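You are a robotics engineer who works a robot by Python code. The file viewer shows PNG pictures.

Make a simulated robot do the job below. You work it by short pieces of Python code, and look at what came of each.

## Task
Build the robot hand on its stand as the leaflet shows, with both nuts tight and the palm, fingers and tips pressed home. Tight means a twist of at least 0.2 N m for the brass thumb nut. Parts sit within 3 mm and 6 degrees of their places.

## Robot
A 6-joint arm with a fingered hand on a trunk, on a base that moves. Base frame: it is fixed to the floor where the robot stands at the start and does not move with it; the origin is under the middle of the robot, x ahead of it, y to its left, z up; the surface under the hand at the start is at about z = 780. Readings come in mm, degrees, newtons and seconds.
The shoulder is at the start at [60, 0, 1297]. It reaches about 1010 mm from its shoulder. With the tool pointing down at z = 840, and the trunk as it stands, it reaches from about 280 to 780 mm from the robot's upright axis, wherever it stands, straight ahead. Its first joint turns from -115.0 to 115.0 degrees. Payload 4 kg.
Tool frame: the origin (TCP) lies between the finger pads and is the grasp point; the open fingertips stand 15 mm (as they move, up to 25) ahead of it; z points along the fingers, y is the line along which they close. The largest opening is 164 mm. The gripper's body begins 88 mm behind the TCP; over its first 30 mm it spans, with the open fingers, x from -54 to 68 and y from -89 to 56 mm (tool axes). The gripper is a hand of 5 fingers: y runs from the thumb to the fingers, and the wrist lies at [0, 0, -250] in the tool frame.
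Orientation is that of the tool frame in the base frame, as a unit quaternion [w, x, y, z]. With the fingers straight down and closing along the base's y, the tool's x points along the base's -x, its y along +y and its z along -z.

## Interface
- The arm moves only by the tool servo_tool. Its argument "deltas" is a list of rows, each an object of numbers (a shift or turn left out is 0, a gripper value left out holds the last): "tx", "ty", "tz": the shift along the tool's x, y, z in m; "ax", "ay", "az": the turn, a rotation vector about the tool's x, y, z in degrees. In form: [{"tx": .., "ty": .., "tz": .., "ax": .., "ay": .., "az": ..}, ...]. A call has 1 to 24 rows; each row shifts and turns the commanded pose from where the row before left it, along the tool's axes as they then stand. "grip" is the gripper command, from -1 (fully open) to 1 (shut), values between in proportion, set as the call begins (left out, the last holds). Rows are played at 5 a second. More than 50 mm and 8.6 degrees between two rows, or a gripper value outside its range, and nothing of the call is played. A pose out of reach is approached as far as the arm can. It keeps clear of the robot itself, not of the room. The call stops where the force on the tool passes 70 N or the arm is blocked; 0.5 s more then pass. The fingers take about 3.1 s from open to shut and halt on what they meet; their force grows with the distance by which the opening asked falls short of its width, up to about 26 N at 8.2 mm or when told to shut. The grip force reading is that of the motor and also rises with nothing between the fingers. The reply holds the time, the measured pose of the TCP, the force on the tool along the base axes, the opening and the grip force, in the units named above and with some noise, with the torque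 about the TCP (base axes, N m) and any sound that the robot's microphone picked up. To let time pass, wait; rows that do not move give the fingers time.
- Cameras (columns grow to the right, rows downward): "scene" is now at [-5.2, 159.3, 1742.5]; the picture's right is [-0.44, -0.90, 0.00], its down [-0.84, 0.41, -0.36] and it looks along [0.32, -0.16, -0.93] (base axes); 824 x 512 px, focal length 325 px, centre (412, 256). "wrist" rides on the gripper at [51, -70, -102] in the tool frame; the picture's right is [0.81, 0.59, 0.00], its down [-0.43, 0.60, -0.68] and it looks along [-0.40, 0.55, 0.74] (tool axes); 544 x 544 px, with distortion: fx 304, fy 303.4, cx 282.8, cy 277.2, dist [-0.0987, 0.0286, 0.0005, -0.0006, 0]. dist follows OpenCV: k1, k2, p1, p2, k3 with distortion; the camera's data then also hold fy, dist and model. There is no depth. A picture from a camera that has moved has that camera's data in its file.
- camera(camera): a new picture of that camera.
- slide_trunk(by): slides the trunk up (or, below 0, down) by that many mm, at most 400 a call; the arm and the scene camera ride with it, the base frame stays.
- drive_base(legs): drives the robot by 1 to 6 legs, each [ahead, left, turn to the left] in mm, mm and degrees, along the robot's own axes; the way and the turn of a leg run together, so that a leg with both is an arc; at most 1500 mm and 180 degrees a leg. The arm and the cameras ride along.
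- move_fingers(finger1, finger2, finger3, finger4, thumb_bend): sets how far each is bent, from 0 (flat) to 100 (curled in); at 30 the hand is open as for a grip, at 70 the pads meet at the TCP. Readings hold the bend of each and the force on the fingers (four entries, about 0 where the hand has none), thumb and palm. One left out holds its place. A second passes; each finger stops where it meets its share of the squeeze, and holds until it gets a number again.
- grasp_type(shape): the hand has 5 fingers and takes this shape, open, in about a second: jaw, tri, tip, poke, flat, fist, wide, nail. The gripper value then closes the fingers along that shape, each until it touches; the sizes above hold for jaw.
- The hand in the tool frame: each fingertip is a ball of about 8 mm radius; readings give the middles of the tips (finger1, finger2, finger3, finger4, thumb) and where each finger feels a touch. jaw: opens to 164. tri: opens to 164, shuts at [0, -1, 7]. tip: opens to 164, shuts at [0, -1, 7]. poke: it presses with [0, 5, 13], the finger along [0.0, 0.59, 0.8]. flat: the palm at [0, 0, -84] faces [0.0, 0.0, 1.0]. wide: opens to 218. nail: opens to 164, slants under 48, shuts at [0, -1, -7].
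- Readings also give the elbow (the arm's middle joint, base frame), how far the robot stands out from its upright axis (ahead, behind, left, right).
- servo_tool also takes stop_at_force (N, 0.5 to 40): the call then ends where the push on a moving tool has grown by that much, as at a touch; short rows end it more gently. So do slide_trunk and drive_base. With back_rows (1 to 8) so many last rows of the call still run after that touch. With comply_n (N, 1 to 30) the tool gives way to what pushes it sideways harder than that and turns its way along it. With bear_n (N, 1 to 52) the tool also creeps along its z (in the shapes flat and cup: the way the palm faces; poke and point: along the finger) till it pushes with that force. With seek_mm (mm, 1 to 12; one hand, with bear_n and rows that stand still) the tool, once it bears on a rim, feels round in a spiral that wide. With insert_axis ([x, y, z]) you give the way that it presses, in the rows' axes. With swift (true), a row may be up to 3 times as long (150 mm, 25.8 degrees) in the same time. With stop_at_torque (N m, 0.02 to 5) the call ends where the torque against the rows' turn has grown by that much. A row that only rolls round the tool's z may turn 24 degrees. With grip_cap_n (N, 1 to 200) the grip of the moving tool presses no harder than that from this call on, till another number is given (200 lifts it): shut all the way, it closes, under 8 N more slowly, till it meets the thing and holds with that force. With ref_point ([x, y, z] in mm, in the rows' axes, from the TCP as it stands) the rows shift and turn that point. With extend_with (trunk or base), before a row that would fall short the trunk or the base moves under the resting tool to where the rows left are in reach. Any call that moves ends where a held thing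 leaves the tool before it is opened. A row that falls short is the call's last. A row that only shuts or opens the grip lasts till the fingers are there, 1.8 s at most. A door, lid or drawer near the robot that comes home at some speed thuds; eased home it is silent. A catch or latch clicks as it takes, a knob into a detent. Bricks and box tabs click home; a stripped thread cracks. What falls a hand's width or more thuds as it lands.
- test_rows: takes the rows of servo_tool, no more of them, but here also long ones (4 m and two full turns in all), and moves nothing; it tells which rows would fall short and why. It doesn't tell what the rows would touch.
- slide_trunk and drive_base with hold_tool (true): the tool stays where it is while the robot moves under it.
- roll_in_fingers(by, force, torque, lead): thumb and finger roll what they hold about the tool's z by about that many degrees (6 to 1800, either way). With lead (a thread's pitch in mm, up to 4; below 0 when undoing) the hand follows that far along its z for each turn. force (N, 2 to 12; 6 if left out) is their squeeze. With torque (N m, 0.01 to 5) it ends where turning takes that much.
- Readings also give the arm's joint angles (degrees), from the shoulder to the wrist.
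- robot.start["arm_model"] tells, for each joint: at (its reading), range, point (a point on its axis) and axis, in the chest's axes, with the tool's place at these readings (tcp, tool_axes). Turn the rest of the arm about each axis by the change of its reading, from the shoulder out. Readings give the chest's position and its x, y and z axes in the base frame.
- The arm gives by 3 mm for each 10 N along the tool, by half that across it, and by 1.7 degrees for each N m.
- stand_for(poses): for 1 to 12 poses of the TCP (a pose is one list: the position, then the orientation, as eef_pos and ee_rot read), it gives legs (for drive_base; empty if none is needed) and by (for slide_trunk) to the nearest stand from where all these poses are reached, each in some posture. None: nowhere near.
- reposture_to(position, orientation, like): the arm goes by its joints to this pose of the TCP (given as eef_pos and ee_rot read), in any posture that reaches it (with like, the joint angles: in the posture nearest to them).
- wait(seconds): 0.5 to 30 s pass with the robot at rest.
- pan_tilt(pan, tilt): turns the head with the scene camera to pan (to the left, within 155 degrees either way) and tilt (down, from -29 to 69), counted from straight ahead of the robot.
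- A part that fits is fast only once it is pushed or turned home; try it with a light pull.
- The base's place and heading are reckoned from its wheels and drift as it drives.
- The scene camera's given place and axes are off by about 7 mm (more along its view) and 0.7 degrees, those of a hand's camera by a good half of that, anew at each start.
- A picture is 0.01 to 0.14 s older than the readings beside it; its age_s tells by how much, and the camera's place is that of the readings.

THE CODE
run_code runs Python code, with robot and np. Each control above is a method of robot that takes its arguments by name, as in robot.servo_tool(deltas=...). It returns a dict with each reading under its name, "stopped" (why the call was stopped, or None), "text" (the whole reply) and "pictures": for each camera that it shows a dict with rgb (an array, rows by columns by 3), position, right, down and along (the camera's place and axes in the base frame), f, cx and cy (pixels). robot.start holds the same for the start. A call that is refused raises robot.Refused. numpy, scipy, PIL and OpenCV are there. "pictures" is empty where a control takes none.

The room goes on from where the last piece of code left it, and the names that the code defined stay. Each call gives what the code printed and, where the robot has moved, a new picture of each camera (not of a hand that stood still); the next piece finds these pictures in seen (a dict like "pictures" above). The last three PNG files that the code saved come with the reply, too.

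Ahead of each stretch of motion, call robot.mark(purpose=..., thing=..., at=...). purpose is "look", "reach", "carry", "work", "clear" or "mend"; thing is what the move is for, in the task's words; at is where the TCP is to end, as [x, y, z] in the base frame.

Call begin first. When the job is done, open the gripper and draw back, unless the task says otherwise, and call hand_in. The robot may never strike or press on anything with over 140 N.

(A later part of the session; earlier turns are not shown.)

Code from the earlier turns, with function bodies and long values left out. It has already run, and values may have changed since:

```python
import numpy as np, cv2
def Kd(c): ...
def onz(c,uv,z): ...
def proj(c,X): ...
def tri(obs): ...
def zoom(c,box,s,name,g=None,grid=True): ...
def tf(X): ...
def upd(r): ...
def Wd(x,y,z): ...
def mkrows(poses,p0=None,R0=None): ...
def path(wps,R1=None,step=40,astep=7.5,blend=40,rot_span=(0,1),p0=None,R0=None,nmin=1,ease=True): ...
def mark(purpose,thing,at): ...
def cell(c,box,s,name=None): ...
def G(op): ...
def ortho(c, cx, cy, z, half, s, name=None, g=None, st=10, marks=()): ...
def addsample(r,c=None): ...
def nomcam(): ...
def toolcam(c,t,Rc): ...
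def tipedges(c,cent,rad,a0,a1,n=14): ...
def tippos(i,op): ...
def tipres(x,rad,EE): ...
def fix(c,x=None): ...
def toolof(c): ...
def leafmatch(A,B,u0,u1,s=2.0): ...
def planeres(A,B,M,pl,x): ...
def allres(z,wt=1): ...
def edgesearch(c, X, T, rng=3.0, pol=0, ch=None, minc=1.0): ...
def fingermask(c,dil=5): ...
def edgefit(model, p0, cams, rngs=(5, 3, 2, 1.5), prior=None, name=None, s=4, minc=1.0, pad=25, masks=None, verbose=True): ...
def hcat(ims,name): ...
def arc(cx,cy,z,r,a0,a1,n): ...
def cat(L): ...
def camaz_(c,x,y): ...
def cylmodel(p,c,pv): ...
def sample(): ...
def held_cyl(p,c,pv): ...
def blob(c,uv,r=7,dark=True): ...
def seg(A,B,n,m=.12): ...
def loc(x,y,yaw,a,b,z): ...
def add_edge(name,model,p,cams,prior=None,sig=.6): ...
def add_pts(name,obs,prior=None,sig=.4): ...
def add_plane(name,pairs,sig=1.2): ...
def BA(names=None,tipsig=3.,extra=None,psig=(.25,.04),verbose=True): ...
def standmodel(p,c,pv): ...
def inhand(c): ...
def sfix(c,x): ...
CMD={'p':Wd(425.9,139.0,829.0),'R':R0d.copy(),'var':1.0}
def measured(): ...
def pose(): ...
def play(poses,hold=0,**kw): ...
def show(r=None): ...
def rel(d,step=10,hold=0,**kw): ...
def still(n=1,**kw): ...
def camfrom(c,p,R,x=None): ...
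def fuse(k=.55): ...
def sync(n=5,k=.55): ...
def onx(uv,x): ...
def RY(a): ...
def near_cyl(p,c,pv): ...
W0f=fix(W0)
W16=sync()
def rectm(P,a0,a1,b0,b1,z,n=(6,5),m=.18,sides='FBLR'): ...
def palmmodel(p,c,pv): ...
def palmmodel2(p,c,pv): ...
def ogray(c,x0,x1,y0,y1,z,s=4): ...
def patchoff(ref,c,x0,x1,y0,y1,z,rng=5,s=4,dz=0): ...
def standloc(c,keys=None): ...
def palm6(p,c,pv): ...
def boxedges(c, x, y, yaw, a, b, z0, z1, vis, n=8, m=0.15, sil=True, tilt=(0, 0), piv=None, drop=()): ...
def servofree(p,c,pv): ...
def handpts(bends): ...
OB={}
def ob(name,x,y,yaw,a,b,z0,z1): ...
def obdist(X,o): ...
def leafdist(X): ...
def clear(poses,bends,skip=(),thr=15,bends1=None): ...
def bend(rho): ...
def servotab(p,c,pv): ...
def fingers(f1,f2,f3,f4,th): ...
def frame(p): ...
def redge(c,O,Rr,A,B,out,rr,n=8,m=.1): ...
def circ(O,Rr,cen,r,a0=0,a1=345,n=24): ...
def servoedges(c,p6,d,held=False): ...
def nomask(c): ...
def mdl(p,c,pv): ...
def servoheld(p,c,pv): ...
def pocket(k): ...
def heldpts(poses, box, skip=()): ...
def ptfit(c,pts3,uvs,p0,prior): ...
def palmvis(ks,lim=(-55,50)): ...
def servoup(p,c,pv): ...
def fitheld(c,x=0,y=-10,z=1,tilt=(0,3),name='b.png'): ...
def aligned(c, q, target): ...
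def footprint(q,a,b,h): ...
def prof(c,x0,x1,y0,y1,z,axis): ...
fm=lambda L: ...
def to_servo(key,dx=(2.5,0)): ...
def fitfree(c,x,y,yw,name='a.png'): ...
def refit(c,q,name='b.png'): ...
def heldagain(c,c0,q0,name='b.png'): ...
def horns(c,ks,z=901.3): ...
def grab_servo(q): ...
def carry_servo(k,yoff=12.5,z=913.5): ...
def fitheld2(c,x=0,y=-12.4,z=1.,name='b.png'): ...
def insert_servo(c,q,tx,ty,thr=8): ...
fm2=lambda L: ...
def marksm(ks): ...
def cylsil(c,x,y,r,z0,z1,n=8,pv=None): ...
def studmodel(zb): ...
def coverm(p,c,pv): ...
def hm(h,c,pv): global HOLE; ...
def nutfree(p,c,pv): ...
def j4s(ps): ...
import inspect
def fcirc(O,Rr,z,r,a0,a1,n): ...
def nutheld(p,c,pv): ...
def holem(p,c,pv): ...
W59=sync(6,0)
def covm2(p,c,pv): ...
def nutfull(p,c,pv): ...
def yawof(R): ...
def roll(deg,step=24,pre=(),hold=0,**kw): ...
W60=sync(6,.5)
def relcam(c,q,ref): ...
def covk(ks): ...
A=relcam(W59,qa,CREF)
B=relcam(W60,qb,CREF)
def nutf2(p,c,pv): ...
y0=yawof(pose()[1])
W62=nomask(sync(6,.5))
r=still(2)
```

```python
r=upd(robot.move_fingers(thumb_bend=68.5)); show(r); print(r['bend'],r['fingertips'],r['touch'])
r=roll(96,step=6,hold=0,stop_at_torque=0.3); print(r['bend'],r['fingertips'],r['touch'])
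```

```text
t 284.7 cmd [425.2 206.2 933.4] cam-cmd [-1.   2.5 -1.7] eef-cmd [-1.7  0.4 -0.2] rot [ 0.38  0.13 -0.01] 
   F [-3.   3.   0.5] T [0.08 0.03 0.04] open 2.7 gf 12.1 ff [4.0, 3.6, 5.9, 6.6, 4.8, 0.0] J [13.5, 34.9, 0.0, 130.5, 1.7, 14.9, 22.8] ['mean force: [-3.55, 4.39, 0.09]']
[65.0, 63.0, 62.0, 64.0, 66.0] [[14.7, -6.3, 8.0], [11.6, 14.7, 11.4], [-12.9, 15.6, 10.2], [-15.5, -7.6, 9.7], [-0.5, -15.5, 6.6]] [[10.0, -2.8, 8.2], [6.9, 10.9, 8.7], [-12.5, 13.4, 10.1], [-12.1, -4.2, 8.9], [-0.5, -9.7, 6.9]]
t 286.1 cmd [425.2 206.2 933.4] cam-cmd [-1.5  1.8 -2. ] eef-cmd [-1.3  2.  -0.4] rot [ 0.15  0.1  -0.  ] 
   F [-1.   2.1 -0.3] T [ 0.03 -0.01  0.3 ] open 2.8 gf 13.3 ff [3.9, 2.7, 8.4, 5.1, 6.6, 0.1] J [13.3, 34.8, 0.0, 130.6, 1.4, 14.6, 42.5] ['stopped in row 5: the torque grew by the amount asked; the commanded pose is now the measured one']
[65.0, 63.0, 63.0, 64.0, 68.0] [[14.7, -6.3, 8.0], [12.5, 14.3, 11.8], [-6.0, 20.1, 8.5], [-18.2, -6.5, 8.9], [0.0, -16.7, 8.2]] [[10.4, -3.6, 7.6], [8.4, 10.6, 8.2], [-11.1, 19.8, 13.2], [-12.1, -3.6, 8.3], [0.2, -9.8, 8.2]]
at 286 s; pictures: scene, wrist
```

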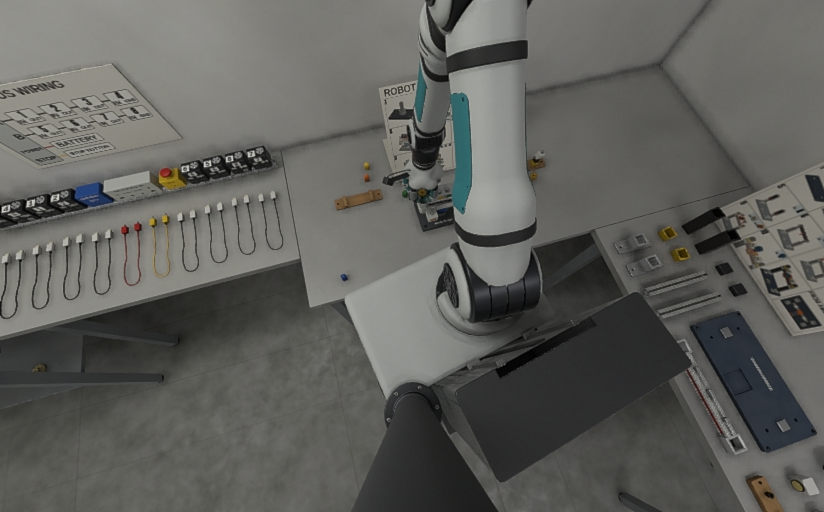

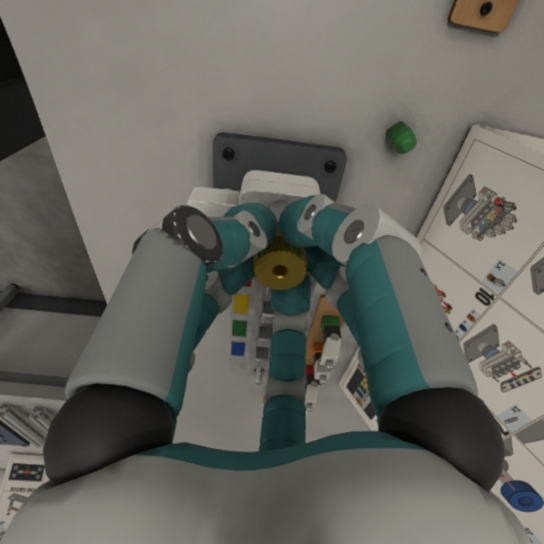

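```python
mark('mend','brass thumb nut',Wd(425.2,206.4,934.6))
y0=yawof(pose()[1])
r=play([pose(),pose(),(Wd(425.2,206.6,934.6),RY(y0))],hold=3,grip=G(35)); show(r); print(r['bend'],r['fingertips'])
W63=nomask(sync(6,.5)); print(tf(pose()[0]),yawof(pose()[1]))
q=edgefit(nutf2,[425.3,206,931.7,12,7.2,25.2,11],[W63],rngs=(4,3,2,1.5),prior=[3,3,.3,.05,.05,.05,.05],name='a.png')
```

```text
t 288.6 cmd [425.2 206.6 934.6] cam-cmd [-2.7  1.  -0.2] eef-cmd [-1.1  0.8 -0.3] rot [ 0.3  -0.07  0.68] 
   F [-1.4 -0.3  4.3] T [-0.09  0.02 -0.01] open 35.2 gf 0.1 ff [0.0, 0.0, 3.8, 0.0, 0.0, 0.1] J [13.3, 34.5, 0.0, 130.7, 0.7, 15.0, 43.9] ['mean force: [-0.38, 0.56, 4.2]']
[4.0, 61.0, 61.0, 8.0, 61.0] [[110.1, -35.8, -7.6], [14.6, 21.0, 7.1], [-15.8, 20.3, 7.0], [-109.1, -35.2, -7.0], [-0.1, -25.8, 7.6]]
[424.24872435 207.04949983 934.46969126] -47.029096541063225
fit [426.23 203.88 931.7   12.     7.2   25.2   11.  ] rms 0.32 med 0.2 n 72
at 289 s; pictures: scene, wrist, a.png
```

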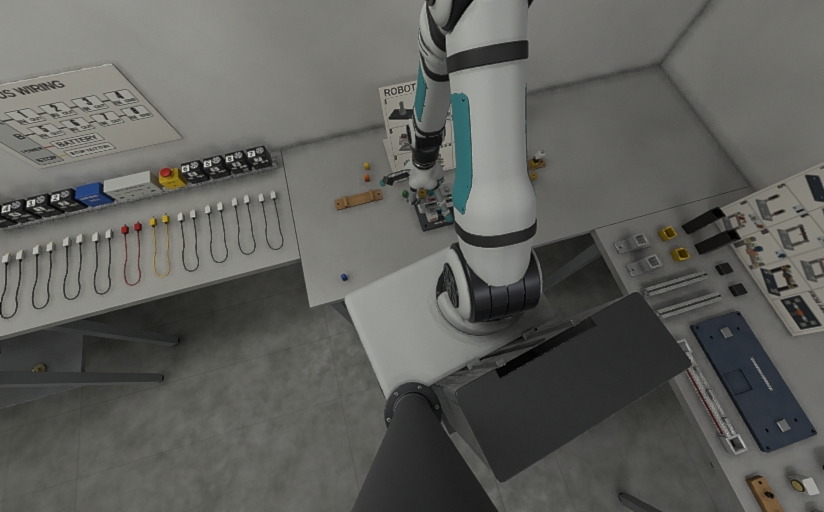

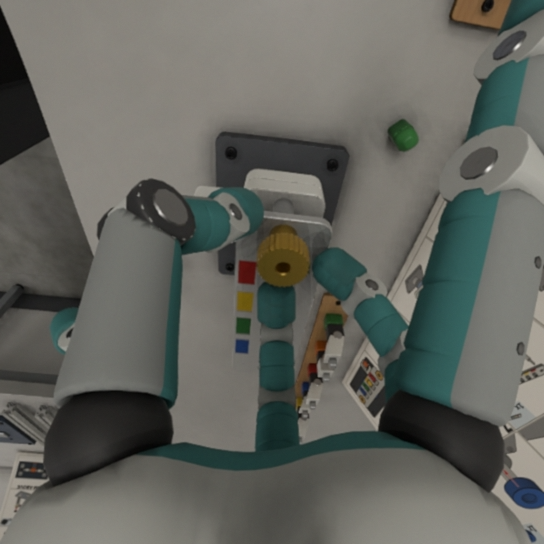

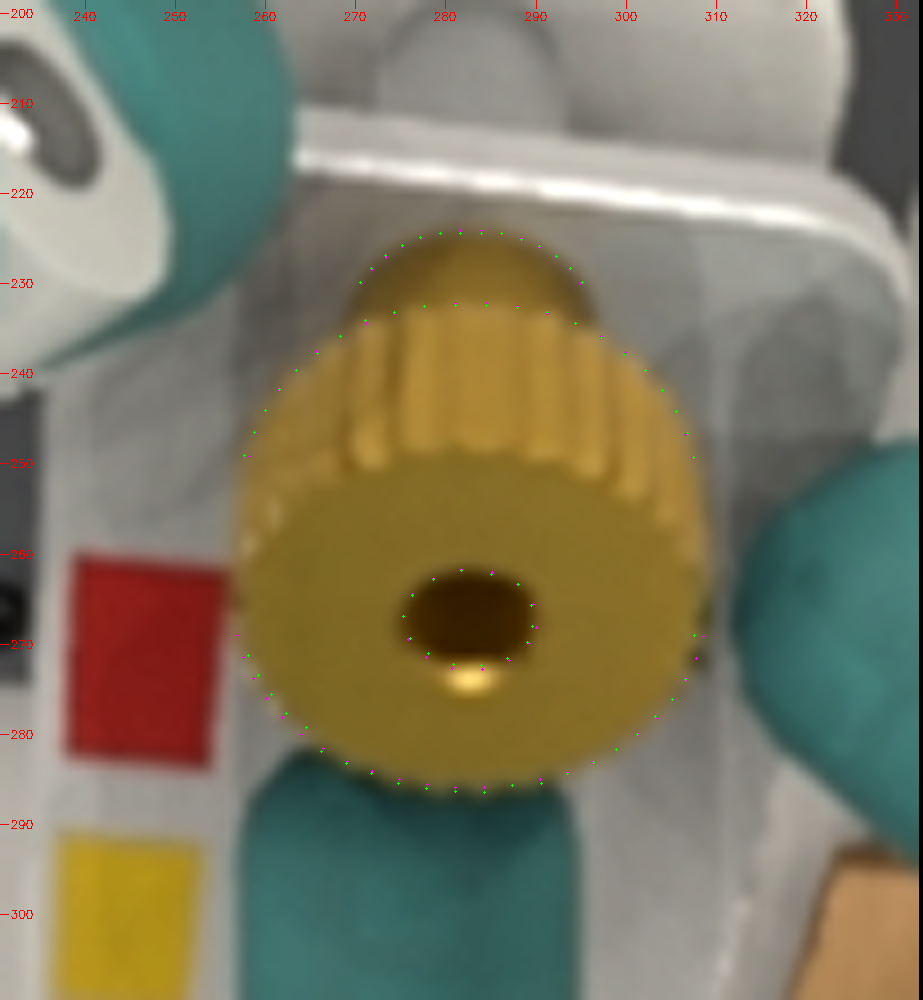

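```python
hcat([zoom(W59,(300,170,460,260),5,None),],'a.png')
hcat([zoom(W60,(260,20,400,220),5,None),],'b.png')
```

```text
at 289 s; pictures: a.png, b.png
```

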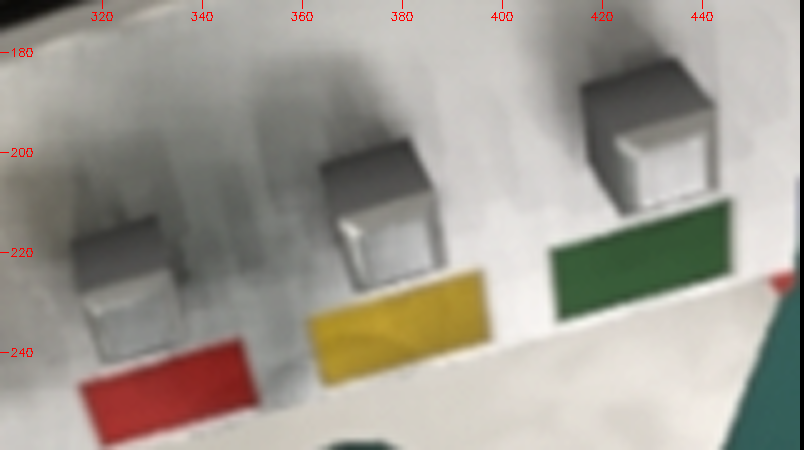

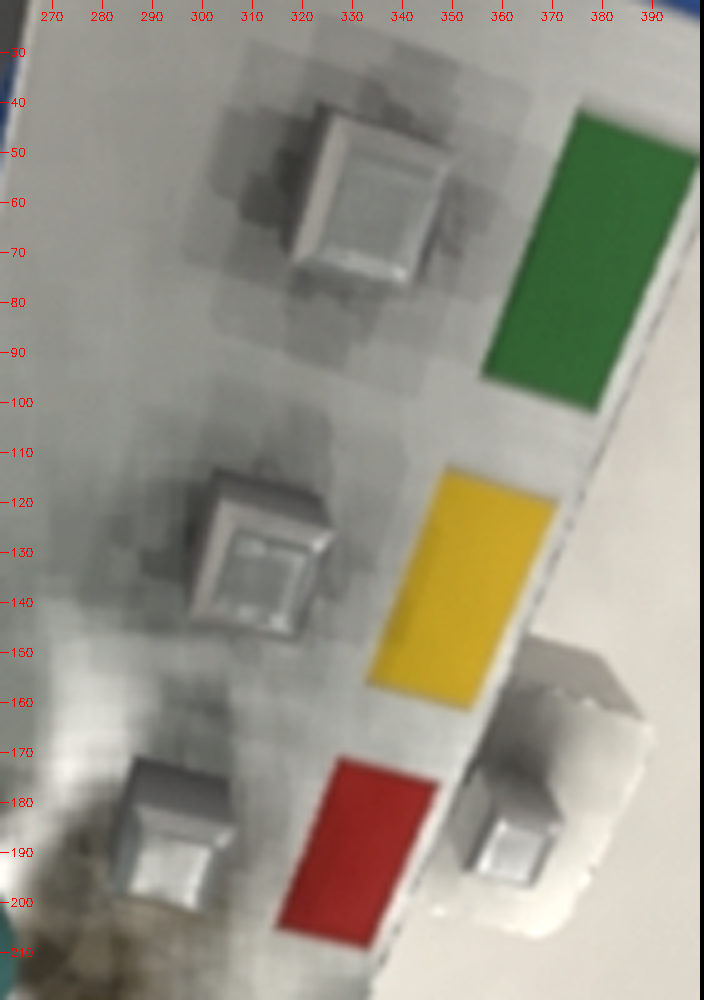

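```python
def tri2(a,ua,b,ub):
    o=tri([a,b],[ua,ub]) if len(inspect.signature(tri).parameters)==2 else None
    return o
# top face centres: yellow, green, red
for nm,ua,ub in(('yel',(378.7,219.2),(311.8,134.6)),('grn',(433,203.7),(335.6,60.2)),('red',(327.5,234.5),(293.2,193.2))):
    print(nm,tri2(A,ua,B,ub))
for uv in((364,202.5),(381.3,197.3),(416,187),(434.3,181.2),(313.7,217.3),(331,212.8)): print(tf(onz(A,uv,906.3)).round(1))
for uv in((302.3,113.2),(322.3,119.3),(286.7,171),(304.2,175.5)): print(tf(onz(B,uv,906.3)).round(1))
```

```text
yel None
grn None
red None
[429.9 156.6 906.3]
[429.9 148.2 906.3]
[429.8 131.9 906.3]
[430.  123.4 906.3]
[430.2 181.6 906.3]
[429.8 172.9 906.3]
[430.  148.3 906.3]
[421.7 148.5 906.3]
[429.7 173.1 906.3]
[421.6 173.2 906.3]
at 289 s; pictures: none, as the robot has not moved
```

```python
for nm,ua,ub in(('yel',(378.7,219.2),(311.8,134.6)),('grn',(433,203.7),(335.6,60.2)),('red',(327.5,234.5),(293.2,193.2))):
    X,e=tri([(A,ua),(B,ub)]); print(nm,tf(X).round(1),e)
```

```text
yel [425.5 152.5 916.5] [array([ 0.1, -0.2]), array([0.1, 0.3])]
grn [425.2 127.5 915.9] [array([ 0.6, -0.6]), array([0.3, 1.2])]
red [426.  177.1 917.6] [array([-0.1,  0.2]), array([-0.1, -0.3])]
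at 289 s; pictures: none, as the robot has not moved
```

```python
y0=yawof(pose()[1])
rows=mkrows([(Wd(425.3,205.8,937.3),RY(y0+3))])+[dict(az=-22.)]*4
r=upd(robot.servo_tool(deltas=rows)); CMD['p'],CMD['R']=Wd(425.3,205.8,937.3),RY(y0+91)
r=play([(Wd(425.5,205.5,934.6),RY(y0+98))],hold=1); show(r)
W64=nomask(sync(6,.5)); print(tf(pose()[0]),yawof(pose()[1]))
q=edgefit(nutf2,[425.3,206,932.8,12,7.2,25.2,11],[W64],rngs=(4,3,2,1.5),prior=[3,3,.3,.05,.05,.05,.05],name='a.png')
```

```text
t 290.9 cmd [425.5 205.5 934.6] cam-cmd [-0.7  0.6  0. ] eef-cmd [-1.7  0.8 -0.2] rot [-0.27  0.03  0.01] 
   F [ 0.5 -0.4  1.2] T [ 0.03 -0.01  0.  ] open 34.4 gf 0.2 ff [0.1, 0.1, 0.0, 0.0, 0.1, 0.0] J [13.6, 34.5, 0.0, 130.8, 1.2, 14.4, -55.2] []
[424.89801224 205.85496675 934.56069361] 50.96733173214849
fit [425.4  205.67 932.8   12.     7.2   25.2   11.  ] rms 0.4 med 0.26 n 72
at 291 s; pictures: scene, wrist, a.png
```

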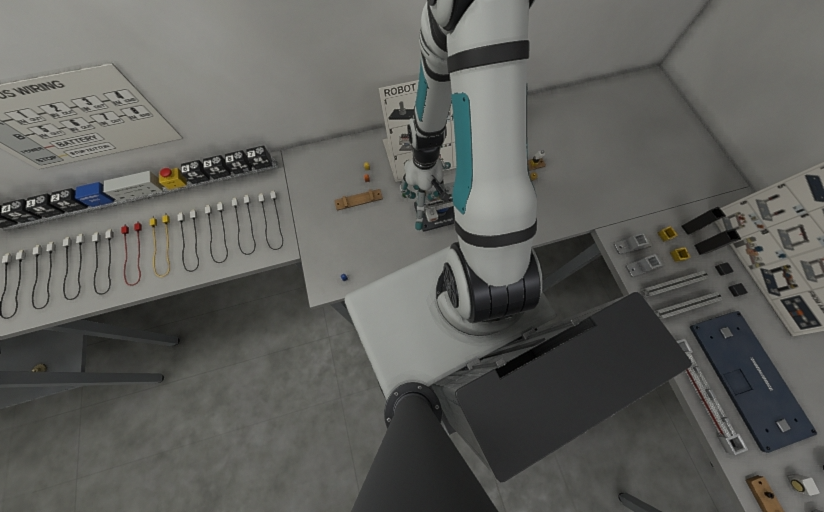

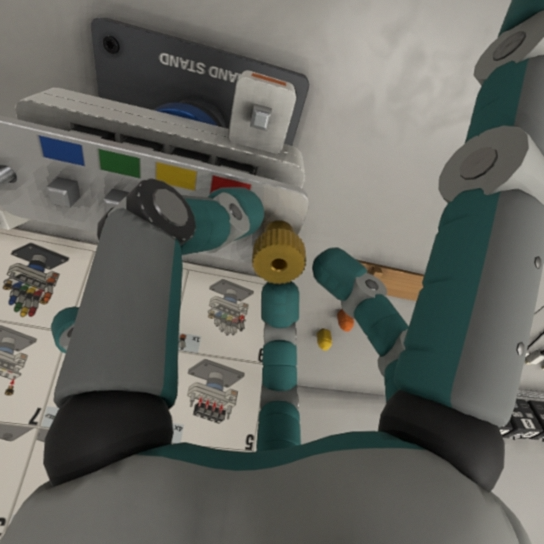

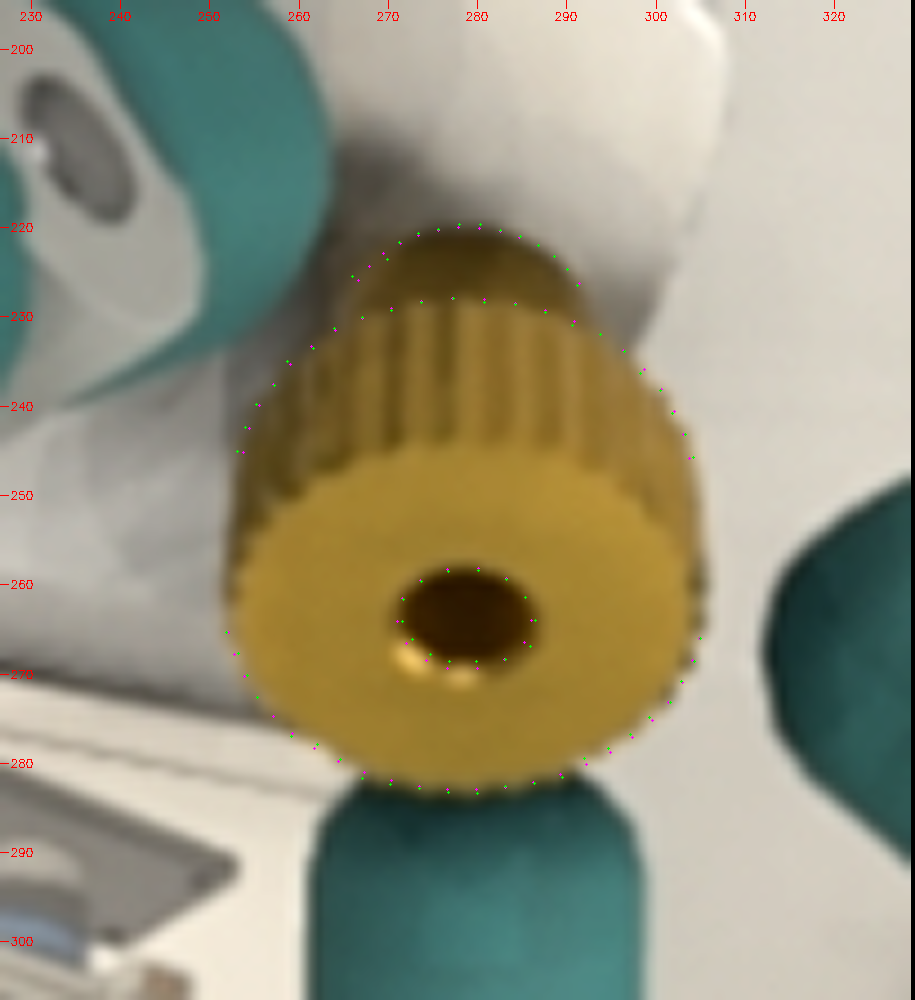

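```python
mark('work','brass thumb nut',pose()[0])
r=still(4,grip=1,grip_cap_n=26); print(r['fingertips'],r['touch'])
r=roll(72,step=6,hold=0,stop_at_torque=0.3); print(r['bend'],r['fingertips'],r['touch'],yawof(pose()[1]))
```

```text
t 293.2 cmd [424.9 205.9 934.6] cam-cmd [-0.4  1.  -0.8] eef-cmd [-0.4 -0.7 -1.4] rot [-0.29  0.02  0.1 ] 
   F [1.3 0.8 0.8] T [0.01 0.02 0.04] open 21.3 gf 26.2 ff [0.0, 14.7, 14.9, 0.0, 22.9, 0.0] J [13.6, 34.6, 0.0, 130.8, 1.2, 14.3, -55.2] ['mean force: [0.52, 0.4, 0.12]']
[[93.1, -30.4, 4.7], [10.3, 13.1, 4.9], [-9.5, 13.9, 5.9], [-97.6, -31.6, 1.2], [0.2, -17.7, 6.0]] [None, [6.7, 10.8, 5.6], [-7.9, 10.3, 6.5], None, [0.3, -12.6, 5.9]]
t 297.0 cmd [424.9 205.9 934.6] cam-cmd [-0.2  5.2 -1.5] eef-cmd [ 1.   4.2 -0.9] rot [-0.1 -0.1 -0. ] 
   F [-0.1 10.7 -0.2] T [ 0.07 -0.03  0.31] open 21.3 gf 26.2 ff [0.1, 12.4, 23.8, 0.0, 23.1, 0.1] J [13.0, 34.7, 0.0, 130.7, 0.8, 14.4, -0.5] ['stopped in row 10: the torque grew by the amount asked; the commanded pose is now the measured one']
[23.0, 68.0, 65.0, 18.0, 65.0] [[93.1, -30.4, 4.7], [8.5, 10.5, 5.4], [-8.2, 16.5, 6.5], [-97.6, -31.6, 1.2], [0.6, -16.9, 4.9]] [None, [4.9, 8.4, 4.8], [-6.6, 12.8, 6.3], None, [-0.7, -11.9, 5.8]] -2.713704872973824
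at 297 s; pictures: scene, wrist
```

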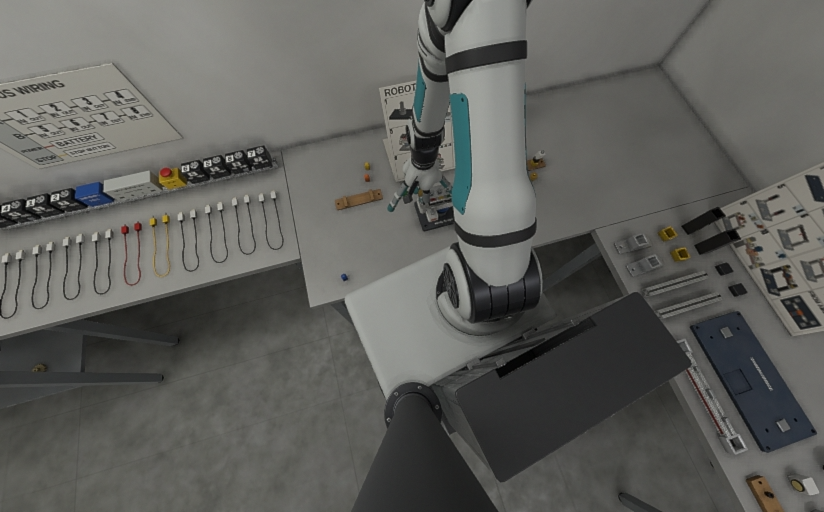

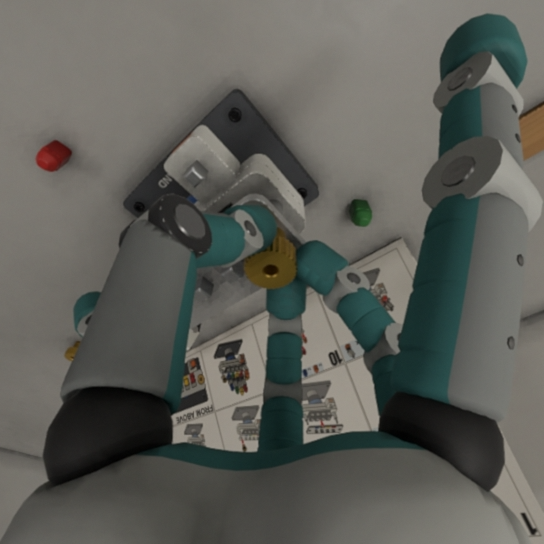

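```python
print(OB['rack'],OB['nut2'],OB['peg0'],OB['postR'])
names=[n for n in ['W0f']+['W%d'%i for i in range(1,65)] if n in globals()]
for n in names:
    c=globals()[n]; d=tf(c['position']); X=np.array([Wd(515,y,850) for y in(22,-32,-87,-141,-195)]); uv=proj(c,X); zc=(X-c['position'])@np.array(c['along'])
    vis=(uv[:,0]>0)&(uv[:,0]<544)&(uv[:,1]>0)&(uv[:,1]<440)&(zc>0)
    if vis.any() and np.linalg.norm(X-c['position'],axis=1).min()<330: print(n,d.round(0),[tuple(u) if v else None for u,v in zip(uv.round().astype(int).tolist(),vis)],np.linalg.norm(X-c['position'],axis=1).round())
```

```text
(515, -95, 0, 26, 260, 780, 865) (460.2, -210.7, 0, 24, 24, 780, 805) (425.3, 102.70000000000002, 0, 9, 9, 906, 916) (425.3, 74.1, 0, 8, 8, 876, 918)
W0f [ 444. -271. 1161.] [(325, 280), (311, 253), (294, 221), (274, 183), (250, 137)] [433. 399. 369. 345. 328.]
W2 [ 446.  149. 1031.] [(30, 9), None, None, None, None] [232. 265. 305. 349. 395.]
W7 [ 359.  192. 1021.] [(230, 328), (190, 347), (155, 363), (127, 376), (102, 387)] [287. 322. 362. 405. 451.]
W8 [357. 191. 982.] [(228, 368), (185, 385), (148, 400), (118, 412), (93, 422)] [266. 303. 346. 390. 437.]
W9 [355. 191. 979.] [(229, 373), (186, 390), (149, 405), (119, 416), (93, 426)] [266. 303. 346. 390. 437.]
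W10 [356. 193. 932.] [(219, 429), None, None, None, None] [247. 287. 332. 378. 427.]
W13 [355. 191. 989.] [(230, 362), (187, 379), (151, 394), (121, 406), (96, 416)] [271. 308. 350. 394. 440.]
W14 [354. 193. 951.] [(223, 406), (178, 420), (139, 432), None, None] [256. 294. 338. 384. 432.]
W15 [354. 192. 952.] [(224, 405), (178, 420), (139, 431), None, None] [255. 294. 338. 383. 431.]
W16 [ 311. -142.  987.] [None, None, (511, 293), (434, 320), (365, 344)] [296. 269. 252. 246. 251.]
W17 [ 315. -141.  903.] [None, None, None, (478, 439), None] [263. 234. 214. 207. 214.]
W18 [ 315. -141.  903.] [None, None, None, (478, 439), None] [263. 234. 214. 207. 214.]
W19 [359. 192. 993.] [(228, 357), (186, 375), (151, 390), (121, 402), (96, 412)] [271. 308. 350. 394. 441.]
W20 [360. 192. 974.] [(225, 377), (181, 394), (144, 408), (114, 420), (89, 429)] [262. 299. 343. 388. 435.]
W21 [360. 192. 975.] [(225, 375), (181, 392), (144, 406), (114, 417), (89, 427)] [262. 300. 343. 388. 435.]
W25 [ 363.  156. 1016.] [(258, 318), (213, 340), (174, 358), (142, 373), (115, 386)] [262. 293. 331. 373. 417.]
W26 [ 347.  150. 1004.] [(250, 310), (204, 333), (164, 352), (131, 368), (103, 382)] [261. 292. 329. 370. 413.]
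W27 [ 347.  151. 1003.] [(250, 312), (204, 335), (164, 354), (131, 370), (102, 383)] [261. 292. 329. 370. 414.]
W28 [348. 151. 993.] [(249, 321), (202, 343), (161, 362), (128, 378), (99, 391)] [255. 286. 324. 365. 410.]
W29 [348. 151. 993.] [(249, 322), (202, 344), (161, 362), (128, 378), (99, 391)] [255. 286. 324. 365. 410.]
W32 [ 370.  182. 1019.] [(231, 320), (190, 341), (154, 358), (125, 372), (100, 384)] [274. 308. 349. 392. 437.]
W33 [ 383.  167. 1023.] [(233, 349), (189, 373), (150, 394), (118, 411), (90, 426)] [262. 295. 335. 377. 423.]
W34 [ 383.  170. 1011.] [(233, 358), (188, 382), (150, 402), (118, 419), (90, 433)] [255. 290. 330. 374. 420.]
W37 [ 366.  205. 1017.] [(215, 336), (176, 354), (143, 370), (116, 383), (92, 394)] [289. 326. 368. 412. 459.]
W38 [ 364.  206. 1008.] [(213, 334), (174, 351), (141, 366), (114, 378), (90, 388)] [286. 323. 366. 410. 457.]
W39 [ 365.  208. 1010.] [(220, 339), (182, 357), (149, 372), (123, 384), (100, 395)] [287. 325. 367. 412. 458.]
W40 [ 367.  208. 1012.] [(218, 336), (180, 354), (148, 369), (121, 382), (98, 393)] [287. 325. 367. 412. 459.]
W41 [ 377.  207. 1013.] [(220, 345), (181, 363), (148, 378), (121, 390), (98, 400)] [282. 320. 363. 408. 455.]
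W42 [ 378.  208. 1004.] [(216, 353), (177, 371), (144, 385), (117, 397), (94, 407)] [278. 316. 360. 405. 453.]
W45 [ 366.  229. 1014.] [(193, 345), (157, 362), (126, 376), (100, 388), (78, 398)] [304. 343. 386. 432. 479.]
W46 [ 366.  229. 1014.] [(193, 345), (157, 362), (126, 376), (100, 388), (78, 399)] [303. 343. 386. 431. 479.]
W47 [ 360.  228. 1000.] [(187, 358), (150, 374), (117, 388), (90, 400), (67, 410)] [298. 338. 382. 427. 475.]
W51 [ 359.  193. 1036.] [(233, 318), (194, 337), (161, 353), (133, 367), (109, 379)] [297. 331. 371. 413. 458.]
W52 [ 359.  192. 1010.] [(230, 340), (189, 359), (155, 374), (126, 387), (101, 398)] [280. 316. 357. 401. 446.]
W61 [ 493.  267. 1036.] [(500, 267), (517, 298), (531, 323), (542, 344), None] [308. 353. 400. 449. 498.]
W64 [ 339.  184. 1037.] [(23, 233), None, None, None, None] [304. 335. 373. 414. 458.]
at 297 s; pictures: none, as the robot has not moved
```

```python
zoom(W0f,(190,30,360,290),4,'a.png')
zoom(W16,(255,220,455,400),5,'b.png')
hcat([zoom(W63,(280,280,380,430),6,None),zoom(W62,(170,320,290,450),6,None)],'c.png')
```

```text
at 297 s; pictures: a.png, b.png, c.png
```

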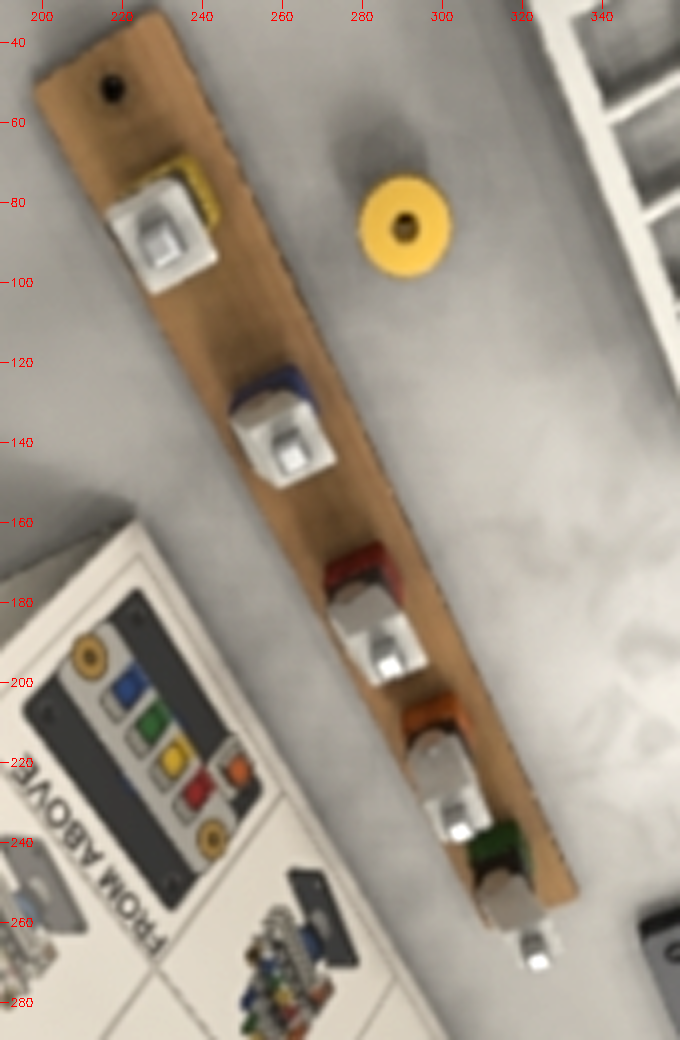

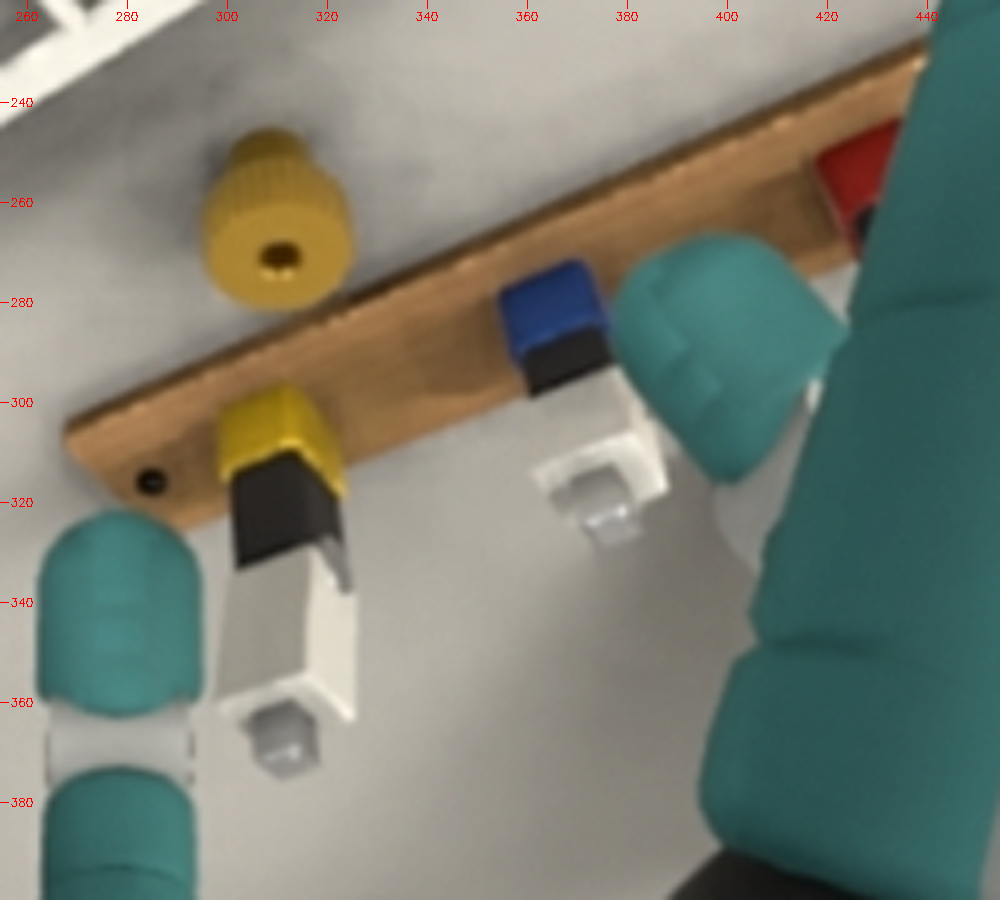

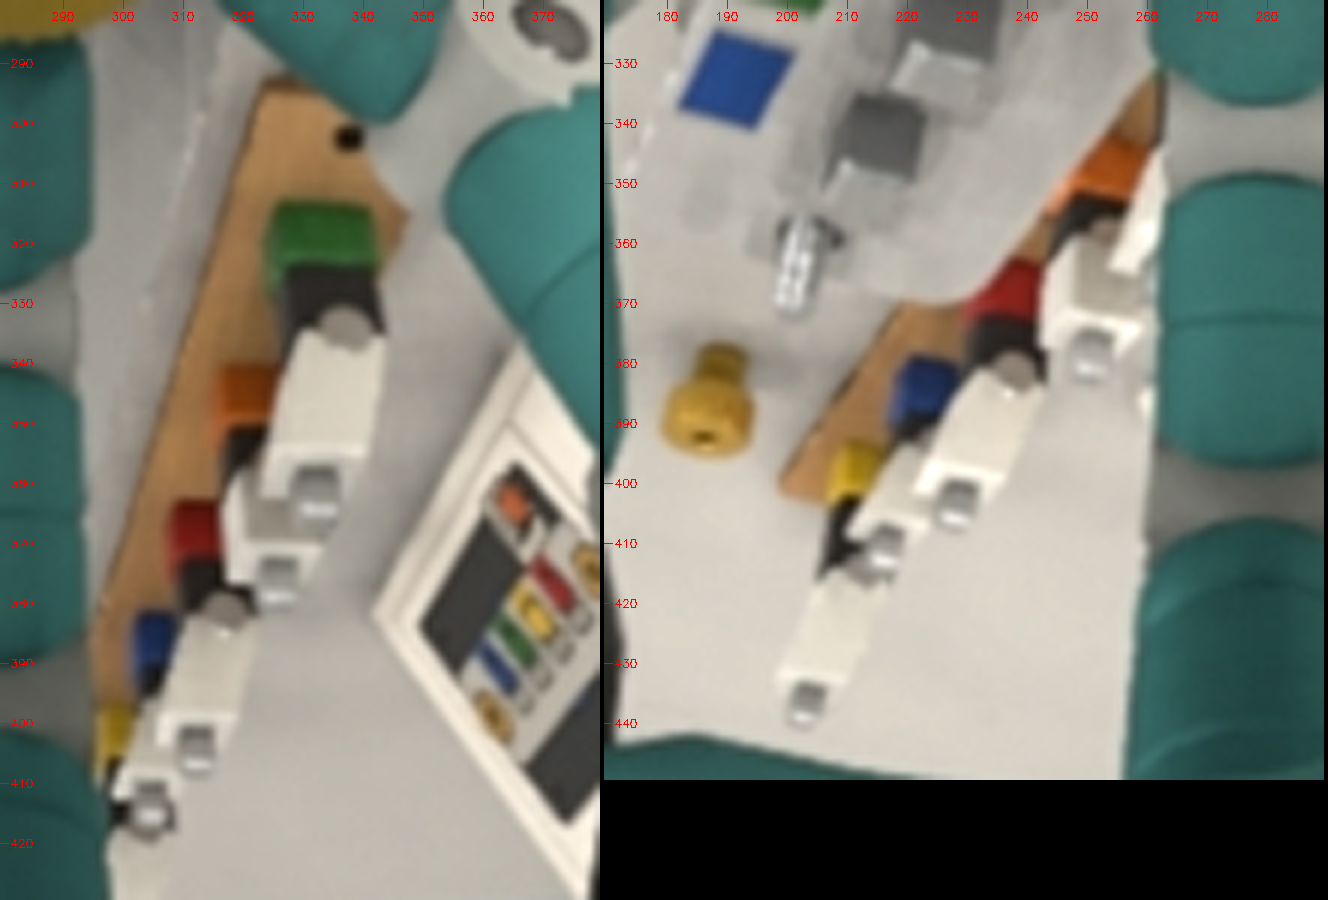

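```python
obsF={'yellow':[(W0f,(229.8,90.5)),(W16,(311.5,371.5)),(W62,(203.3,438))],
'blue':[(W0f,(262.5,143.3)),(W16,(377.3,325.5)),(W62,(216.5,412.5)),(W63,(304.3,415.5))],
'red':[(W0f,(286.3,196.3)),(W62,(228.5,404.7)),(W63,(312,406))],
'orange':[(W0f,(304.3,236.8)),(W62,(251,380.5)),(W63,(325.5,378.3))],
'green':[(W0f,(324,269.3)),(W63,(332.5,364))]}
FT0={}
for k,o in obsF.items():
    X,e=tri(o); FT0[k]=tf(X); print(k,tf(X).round(1),e)
for uv in((198,51),(228,31.5),(334,254)): print(tf(onz(W0f,uv,786)).round(1))
print(tf(onz(W16,(267.5,307),786)),tf(onz(W16,(440,231),786)),tf(onz(W16,(285,316),786)),tf(onz(W63,(337.5,302.5),786)),tf(onz(W0f,(217.5,52),786)))
print(tf(tri([(W16,(285,316)),(W0f,(217.5,52))])[0]))
```

```text
yellow [ 508.4 -241.   861.5] [array([-0.1,  0.4]), array([-0.4, -1.1]), array([0.1, 0.5])]
blue [ 509.1 -180.9  840. ] [array([-0.6,  0.7]), array([-0.6, -1.2]), array([0.5, 0.4]), array([-0.7,  0.1])]
red [ 509.1 -120.4  850.7] [array([ 0.2, -0.2]), array([0.8, 0.2]), array([-0.6,  0. ])]
orange [514.5 -54.5 842.5] [array([-0.1,  0.1]), array([ 0.3, -0.2]), array([-0.4,  0.2])]
green [ 5.089e+02 -8.000e-01  8.535e+02] [array([-0.4,  0.3]), array([-0.6, -0.2])]
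[ 534.5 -280.4  786. ]
[ 498. -281.  786.]
[497.   34.4 786. ]
[ 495.40445949 -277.57696651  786.        ] [ 494.68194136 -107.50398183  786.        ] [ 516.64452581 -270.34951365  786.        ] [516.14715223  30.11417072 786.        ] [ 516.90719607 -270.64832006  786.        ]
[ 517.0051637  -270.61813002  785.62090377]
at 297 s; pictures: none, as the robot has not moved
```

```python
OB.pop('rack'); ob('rackb',515.5,-123,0,38,320,780,786)
RY0={'green':-0.5,'orange':-60.4,'red':-120.5,'blue':-180.7,'yellow':-240.9}
for k,y in RY0.items():
    if k=='orange': ob('f_'+k,515,y+3,0,18,24,786,FT0[k][2])
    else: ob('f_'+k,512.5,y,0,24,18,786,FT0[k][2])
for k in range(4): OB['peg%d'%k]=(425.7,140.05+(k-1.5)*24.8,0,8.6,8.6,906,918)
ob('nut1',425.5,205.6,0,24,24,906,933); OB.pop('postL')
for yw in range(-180,180,12):
    ps=[(Wd(460.2,-210.7,z),RY(yw)) for z in(880,850,830,806)]
    a=clear(ps,[0,60,60,0,60],skip=('nut2','rackb'),thr=40); b=clear(ps,[28,65,65,28,65],skip=('nut2','rackb'),thr=40)
    print(yw,{k:v[:2] for k,v in a.items()},min([v[0] for v in b.values()]+[40]))
```

```text
-180 {'f_red': (-2.9, 'f4.2'), 'f_blue': (7.9, 'f5.1'), 'f_yellow': (7.2, 'f5.0'), 'f_orange': (22.5, 'f4.2')} 2.7
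-168 {'f_blue': (-3.8, 'f5.1'), 'f_yellow': (12.4, 'f1.0'), 'f_red': (18.0, 'f4.1'), 'f_orange': (32.8, 'f4.2')} -3.0
-156 {'f_blue': (-13.5, 'f5.1'), 'f_yellow': (4.6, 'f1.0'), 'f_red': (36.0, 'f4.0')} -11.8
-144 {'f_blue': (-13.9, 'f5.1'), 'f_yellow': (-5.2, 'f1.0'), 'f_red': (30.8, 'f5.0')} -12.1
-132 {'f_blue': (-9.0, 'f5.1'), 'f_yellow': (-5.4, 'f1.0'), 'f_red': (21.1, 'f5.0')} -11.7
-120 {'f_blue': (2.4, 'f5.1'), 'f_yellow': (-0.6, 'f1.0'), 'f_red': (15.0, 'f5.0')} -5.9
-108 {'f_blue': (13.8, 'f5.1'), 'f_yellow': (11.2, 'f1.0'), 'f_red': (16.7, 'f5.0'), 'leaflet': (32.7, 'f1.2')} 8.0
-96 {'f_yellow': (2.2, 'f2.0'), 'f_blue': (12.1, 'f1.1'), 'leaflet': (15.1, 'f1.2'), 'f_red': (25.1, 'f5.0')} 1.0
-84 {'f_yellow': (-9.1, 'f2.1'), 'f_blue': (7.8, 'f1.1'), 'leaflet': (17.6, 'f1.2'), 'f_red': (35.1, 'f1.1')} -10.2
-72 {'f_yellow': (-18.3, 'f2.1'), 'f_red': (16.1, 'f1.1'), 'f_blue': (6.5, 'f1.1'), 'leaflet': (28.2, 'f1.2')} -19.7
-60 {'f_red': (-4.4, 'f1.1'), 'f_yellow': (-18.0, 'f2.0'), 'f_blue': (16.1, 'f1.1')} -15.9
-48 {'f_red': (-19.0, 'f1.1'), 'f_blue': (18.5, 'f2.2'), 'f_yellow': (-5.7, 'f2.0'), 'f_orange': (31.0, 'f1.2')} -7.3
-36 {'f_red': (-2.9, 'f1.2'), 'f_blue': (7.9, 'f2.1'), 'f_yellow': (7.2, 'f2.0'), 'f_orange': (22.5, 'f1.2')} 2.7
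-24 {'f_blue': (-3.8, 'f2.1'), 'f_yellow': (2.2, 'f3.0'), 'f_red': (18.0, 'f1.1'), 'f_orange': (32.8, 'f1.2')} -3.0
-12 {'f_blue': (-13.5, 'f2.1'), 'f_yellow': (-9.1, 'f3.1'), 'f_red': (36.0, 'f1.0')} -11.8
0 {'f_blue': (-13.9, 'f2.1'), 'f_yellow': (-18.3, 'f3.1'), 'f_red': (30.8, 'f2.0')} -19.7
12 {'f_blue': (-9.0, 'f2.1'), 'f_yellow': (-18.0, 'f3.0'), 'f_red': (21.1, 'f2.0')} -15.9
24 {'f_blue': (2.4, 'f2.1'), 'f_yellow': (-5.7, 'f3.0'), 'f_red': (15.0, 'f2.0')} -4.6
36 {'f_blue': (7.9, 'f3.1'), 'f_yellow': (7.2, 'f3.0'), 'f_red': (16.7, 'f2.0')} 7.2
48 {'f_blue': (-3.8, 'f3.1'), 'f_yellow': (12.4, 'f4.0'), 'f_red': (25.1, 'f2.0')} -3.0
60 {'f_blue': (-13.5, 'f3.1'), 'f_yellow': (4.6, 'f4.0'), 'f_red': (36.7, 'f2.0')} -11.8
72 {'f_blue': (-13.9, 'f3.1'), 'f_yellow': (-5.2, 'f4.0'), 'f_red': (30.8, 'f3.0')} -12.1
84 {'f_blue': (-9.0, 'f3.1'), 'f_yellow': (-5.4, 'f4.0'), 'f_red': (21.1, 'f3.0')} -11.7
96 {'f_blue': (2.4, 'f3.1'), 'f_yellow': (-0.6, 'f4.0'), 'f_red': (15.0, 'f3.0')} -5.9
108 {'f_blue': (13.8, 'f3.1'), 'f_yellow': (11.2, 'f4.0'), 'f_red': (16.7, 'f3.0'), 'leaflet': (32.7, 'f4.2')} 8.0
120 {'f_yellow': (2.2, 'f5.0'), 'f_blue': (12.1, 'f4.1'), 'leaflet': (15.1, 'f4.2'), 'f_red': (25.1, 'f3.0')} 1.0
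132 {'f_yellow': (-9.1, 'f5.1'), 'f_blue': (7.8, 'f4.1'), 'leaflet': (17.6, 'f4.2'), 'f_red': (35.1, 'f4.1')} -10.2
144 {'f_yellow': (-18.3, 'f5.1'), 'f_red': (16.1, 'f4.1'), 'f_blue': (6.5, 'f4.1'), 'leaflet': (28.2, 'f4.2')} -19.7
156 {'f_red': (-4.4, 'f4.1'), 'f_yellow': (-18.0, 'f5.0'), 'f_blue': (16.1, 'f4.1')} -15.9
168 {'f_red': (-19.0, 'f4.1'), 'f_blue': (18.5, 'f5.2'), 'f_yellow': (-5.7, 'f5.0'), 'f_orange': (31.0, 'f4.2')} -7.3
at 297 s; pictures: none, as the robot has not moved
```

```python
mark('clear','brass thumb nut',Wd(425.3,207,965))
CMD['p'],CMD['R']=measured()[:2]
p,R=pose(); t=tf(p)
ps=[(p,R),(p,R)]+path([Wd(t[0],t[1]-2,972),Wd(440,60,975),Wd(460.2,-210.7,925),Wd(460.2,-210.7,884)],RY(108),step=45,astep=8.3,blend=40,rot_span=(.08,.9))
print(len(ps),clear(ps[2:],[0,60,60,0,60],skip=('nut1',),thr=20),clear(ps[3:],[0,60,60,0,60],thr=20))
print(robot.test_rows(deltas=mkrows(ps))['text'])
```

```text
20 {'peg3': (19.5, 'f3.2', [425.0, 210.0, 944.0])} {'nut1': (19.9, 'f2.2', [426.0, 202.0, 965.0])}
every row is in reach
fingertips at the last pose, as now bent (base frame): [[320.0, -334.0, 878.0], [400.0, -284.0, 877.0], [416.0, -275.0, 876.0], [511.0, -312.0, 881.0], [412.0, -309.0, 877.0]]
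at 297 s; pictures: scene, wrist
```

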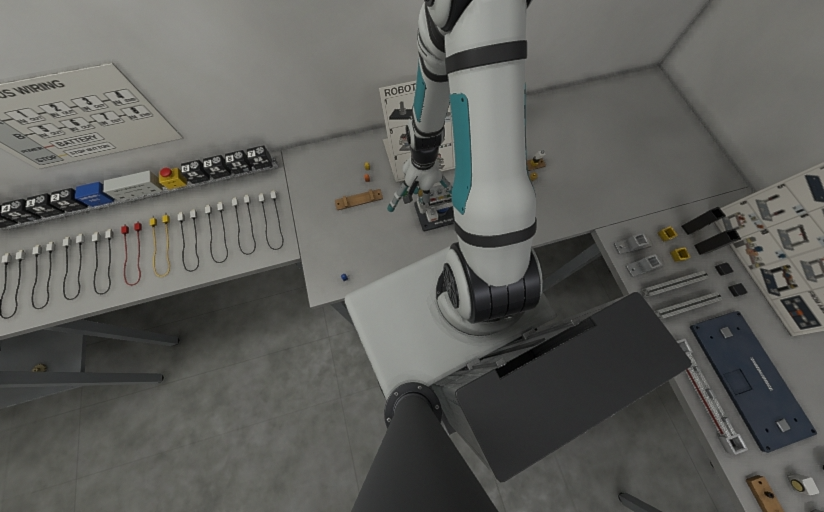

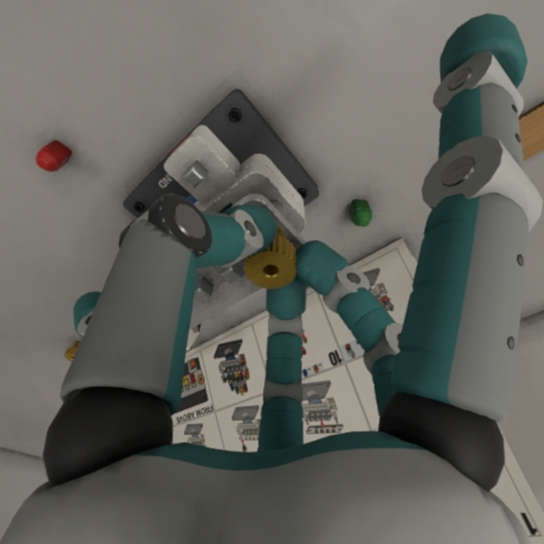

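```python
r=still(2,grip=G(38))
if max(r['finger forces'])<1:
    ps=ps[2:]
    mark('reach','brass thumb nut',Wd(460.2,-210.7,806))
    r=play(ps,hold=1); show(r)
    W65=nomask(sync(6))
    q=edgefit(nutf2,[460.2,-210.7,805.4,12,7.2,25.2,11],[W65],rngs=(5,3,2,1.5),prior=[3,3,.1,.05,.05,.05,.05],name='a.png')
    zoom(W65,(0,0,544,544),2,'b.png')
```

```text
t 299.9 cmd [425.3 210.5 933.4] cam-cmd [ 0.9 -0.6 -2.5] eef-cmd [-1.3 -1.4  0.2] rot [ 0.11 -0.04  0.52] 
   F [-1.  -0.6  0.5] T [-0.04 -0.01  0.  ] open 38.0 gf 0.0 ff [0.0, 0.0, 0.0, 0.0, 0.1, 0.2] J [12.9, 34.8, 0.0, 130.6, 0.2, 14.5, 0.7] ['mean force: [0.9, 2.72, 0.02]']
t 304.5 cmd [ 460.2 -210.7  884. ] cam-cmd [-3.  -1.4 -2.8] eef-cmd [-2.8 -1.4 -2.7] rot [-0.13 -0.1   0.8 ] 
   F [0.4 0.5 0. ] T [0.03 0.02 0.03] open 38.0 gf 0.1 ff [0.1, 0.0, 0.0, 0.0, 0.1, 0.0] J [57.7, 60.4, 0.0, 83.7, 0.3, 35.8, -154.5] []
fit [ 462.96 -209.14  805.4    11.97    7.21   25.2    11.  ] rms 0.45 med 0.25 n 70
at 305 s; pictures: scene, wrist, a.png, b.png
```

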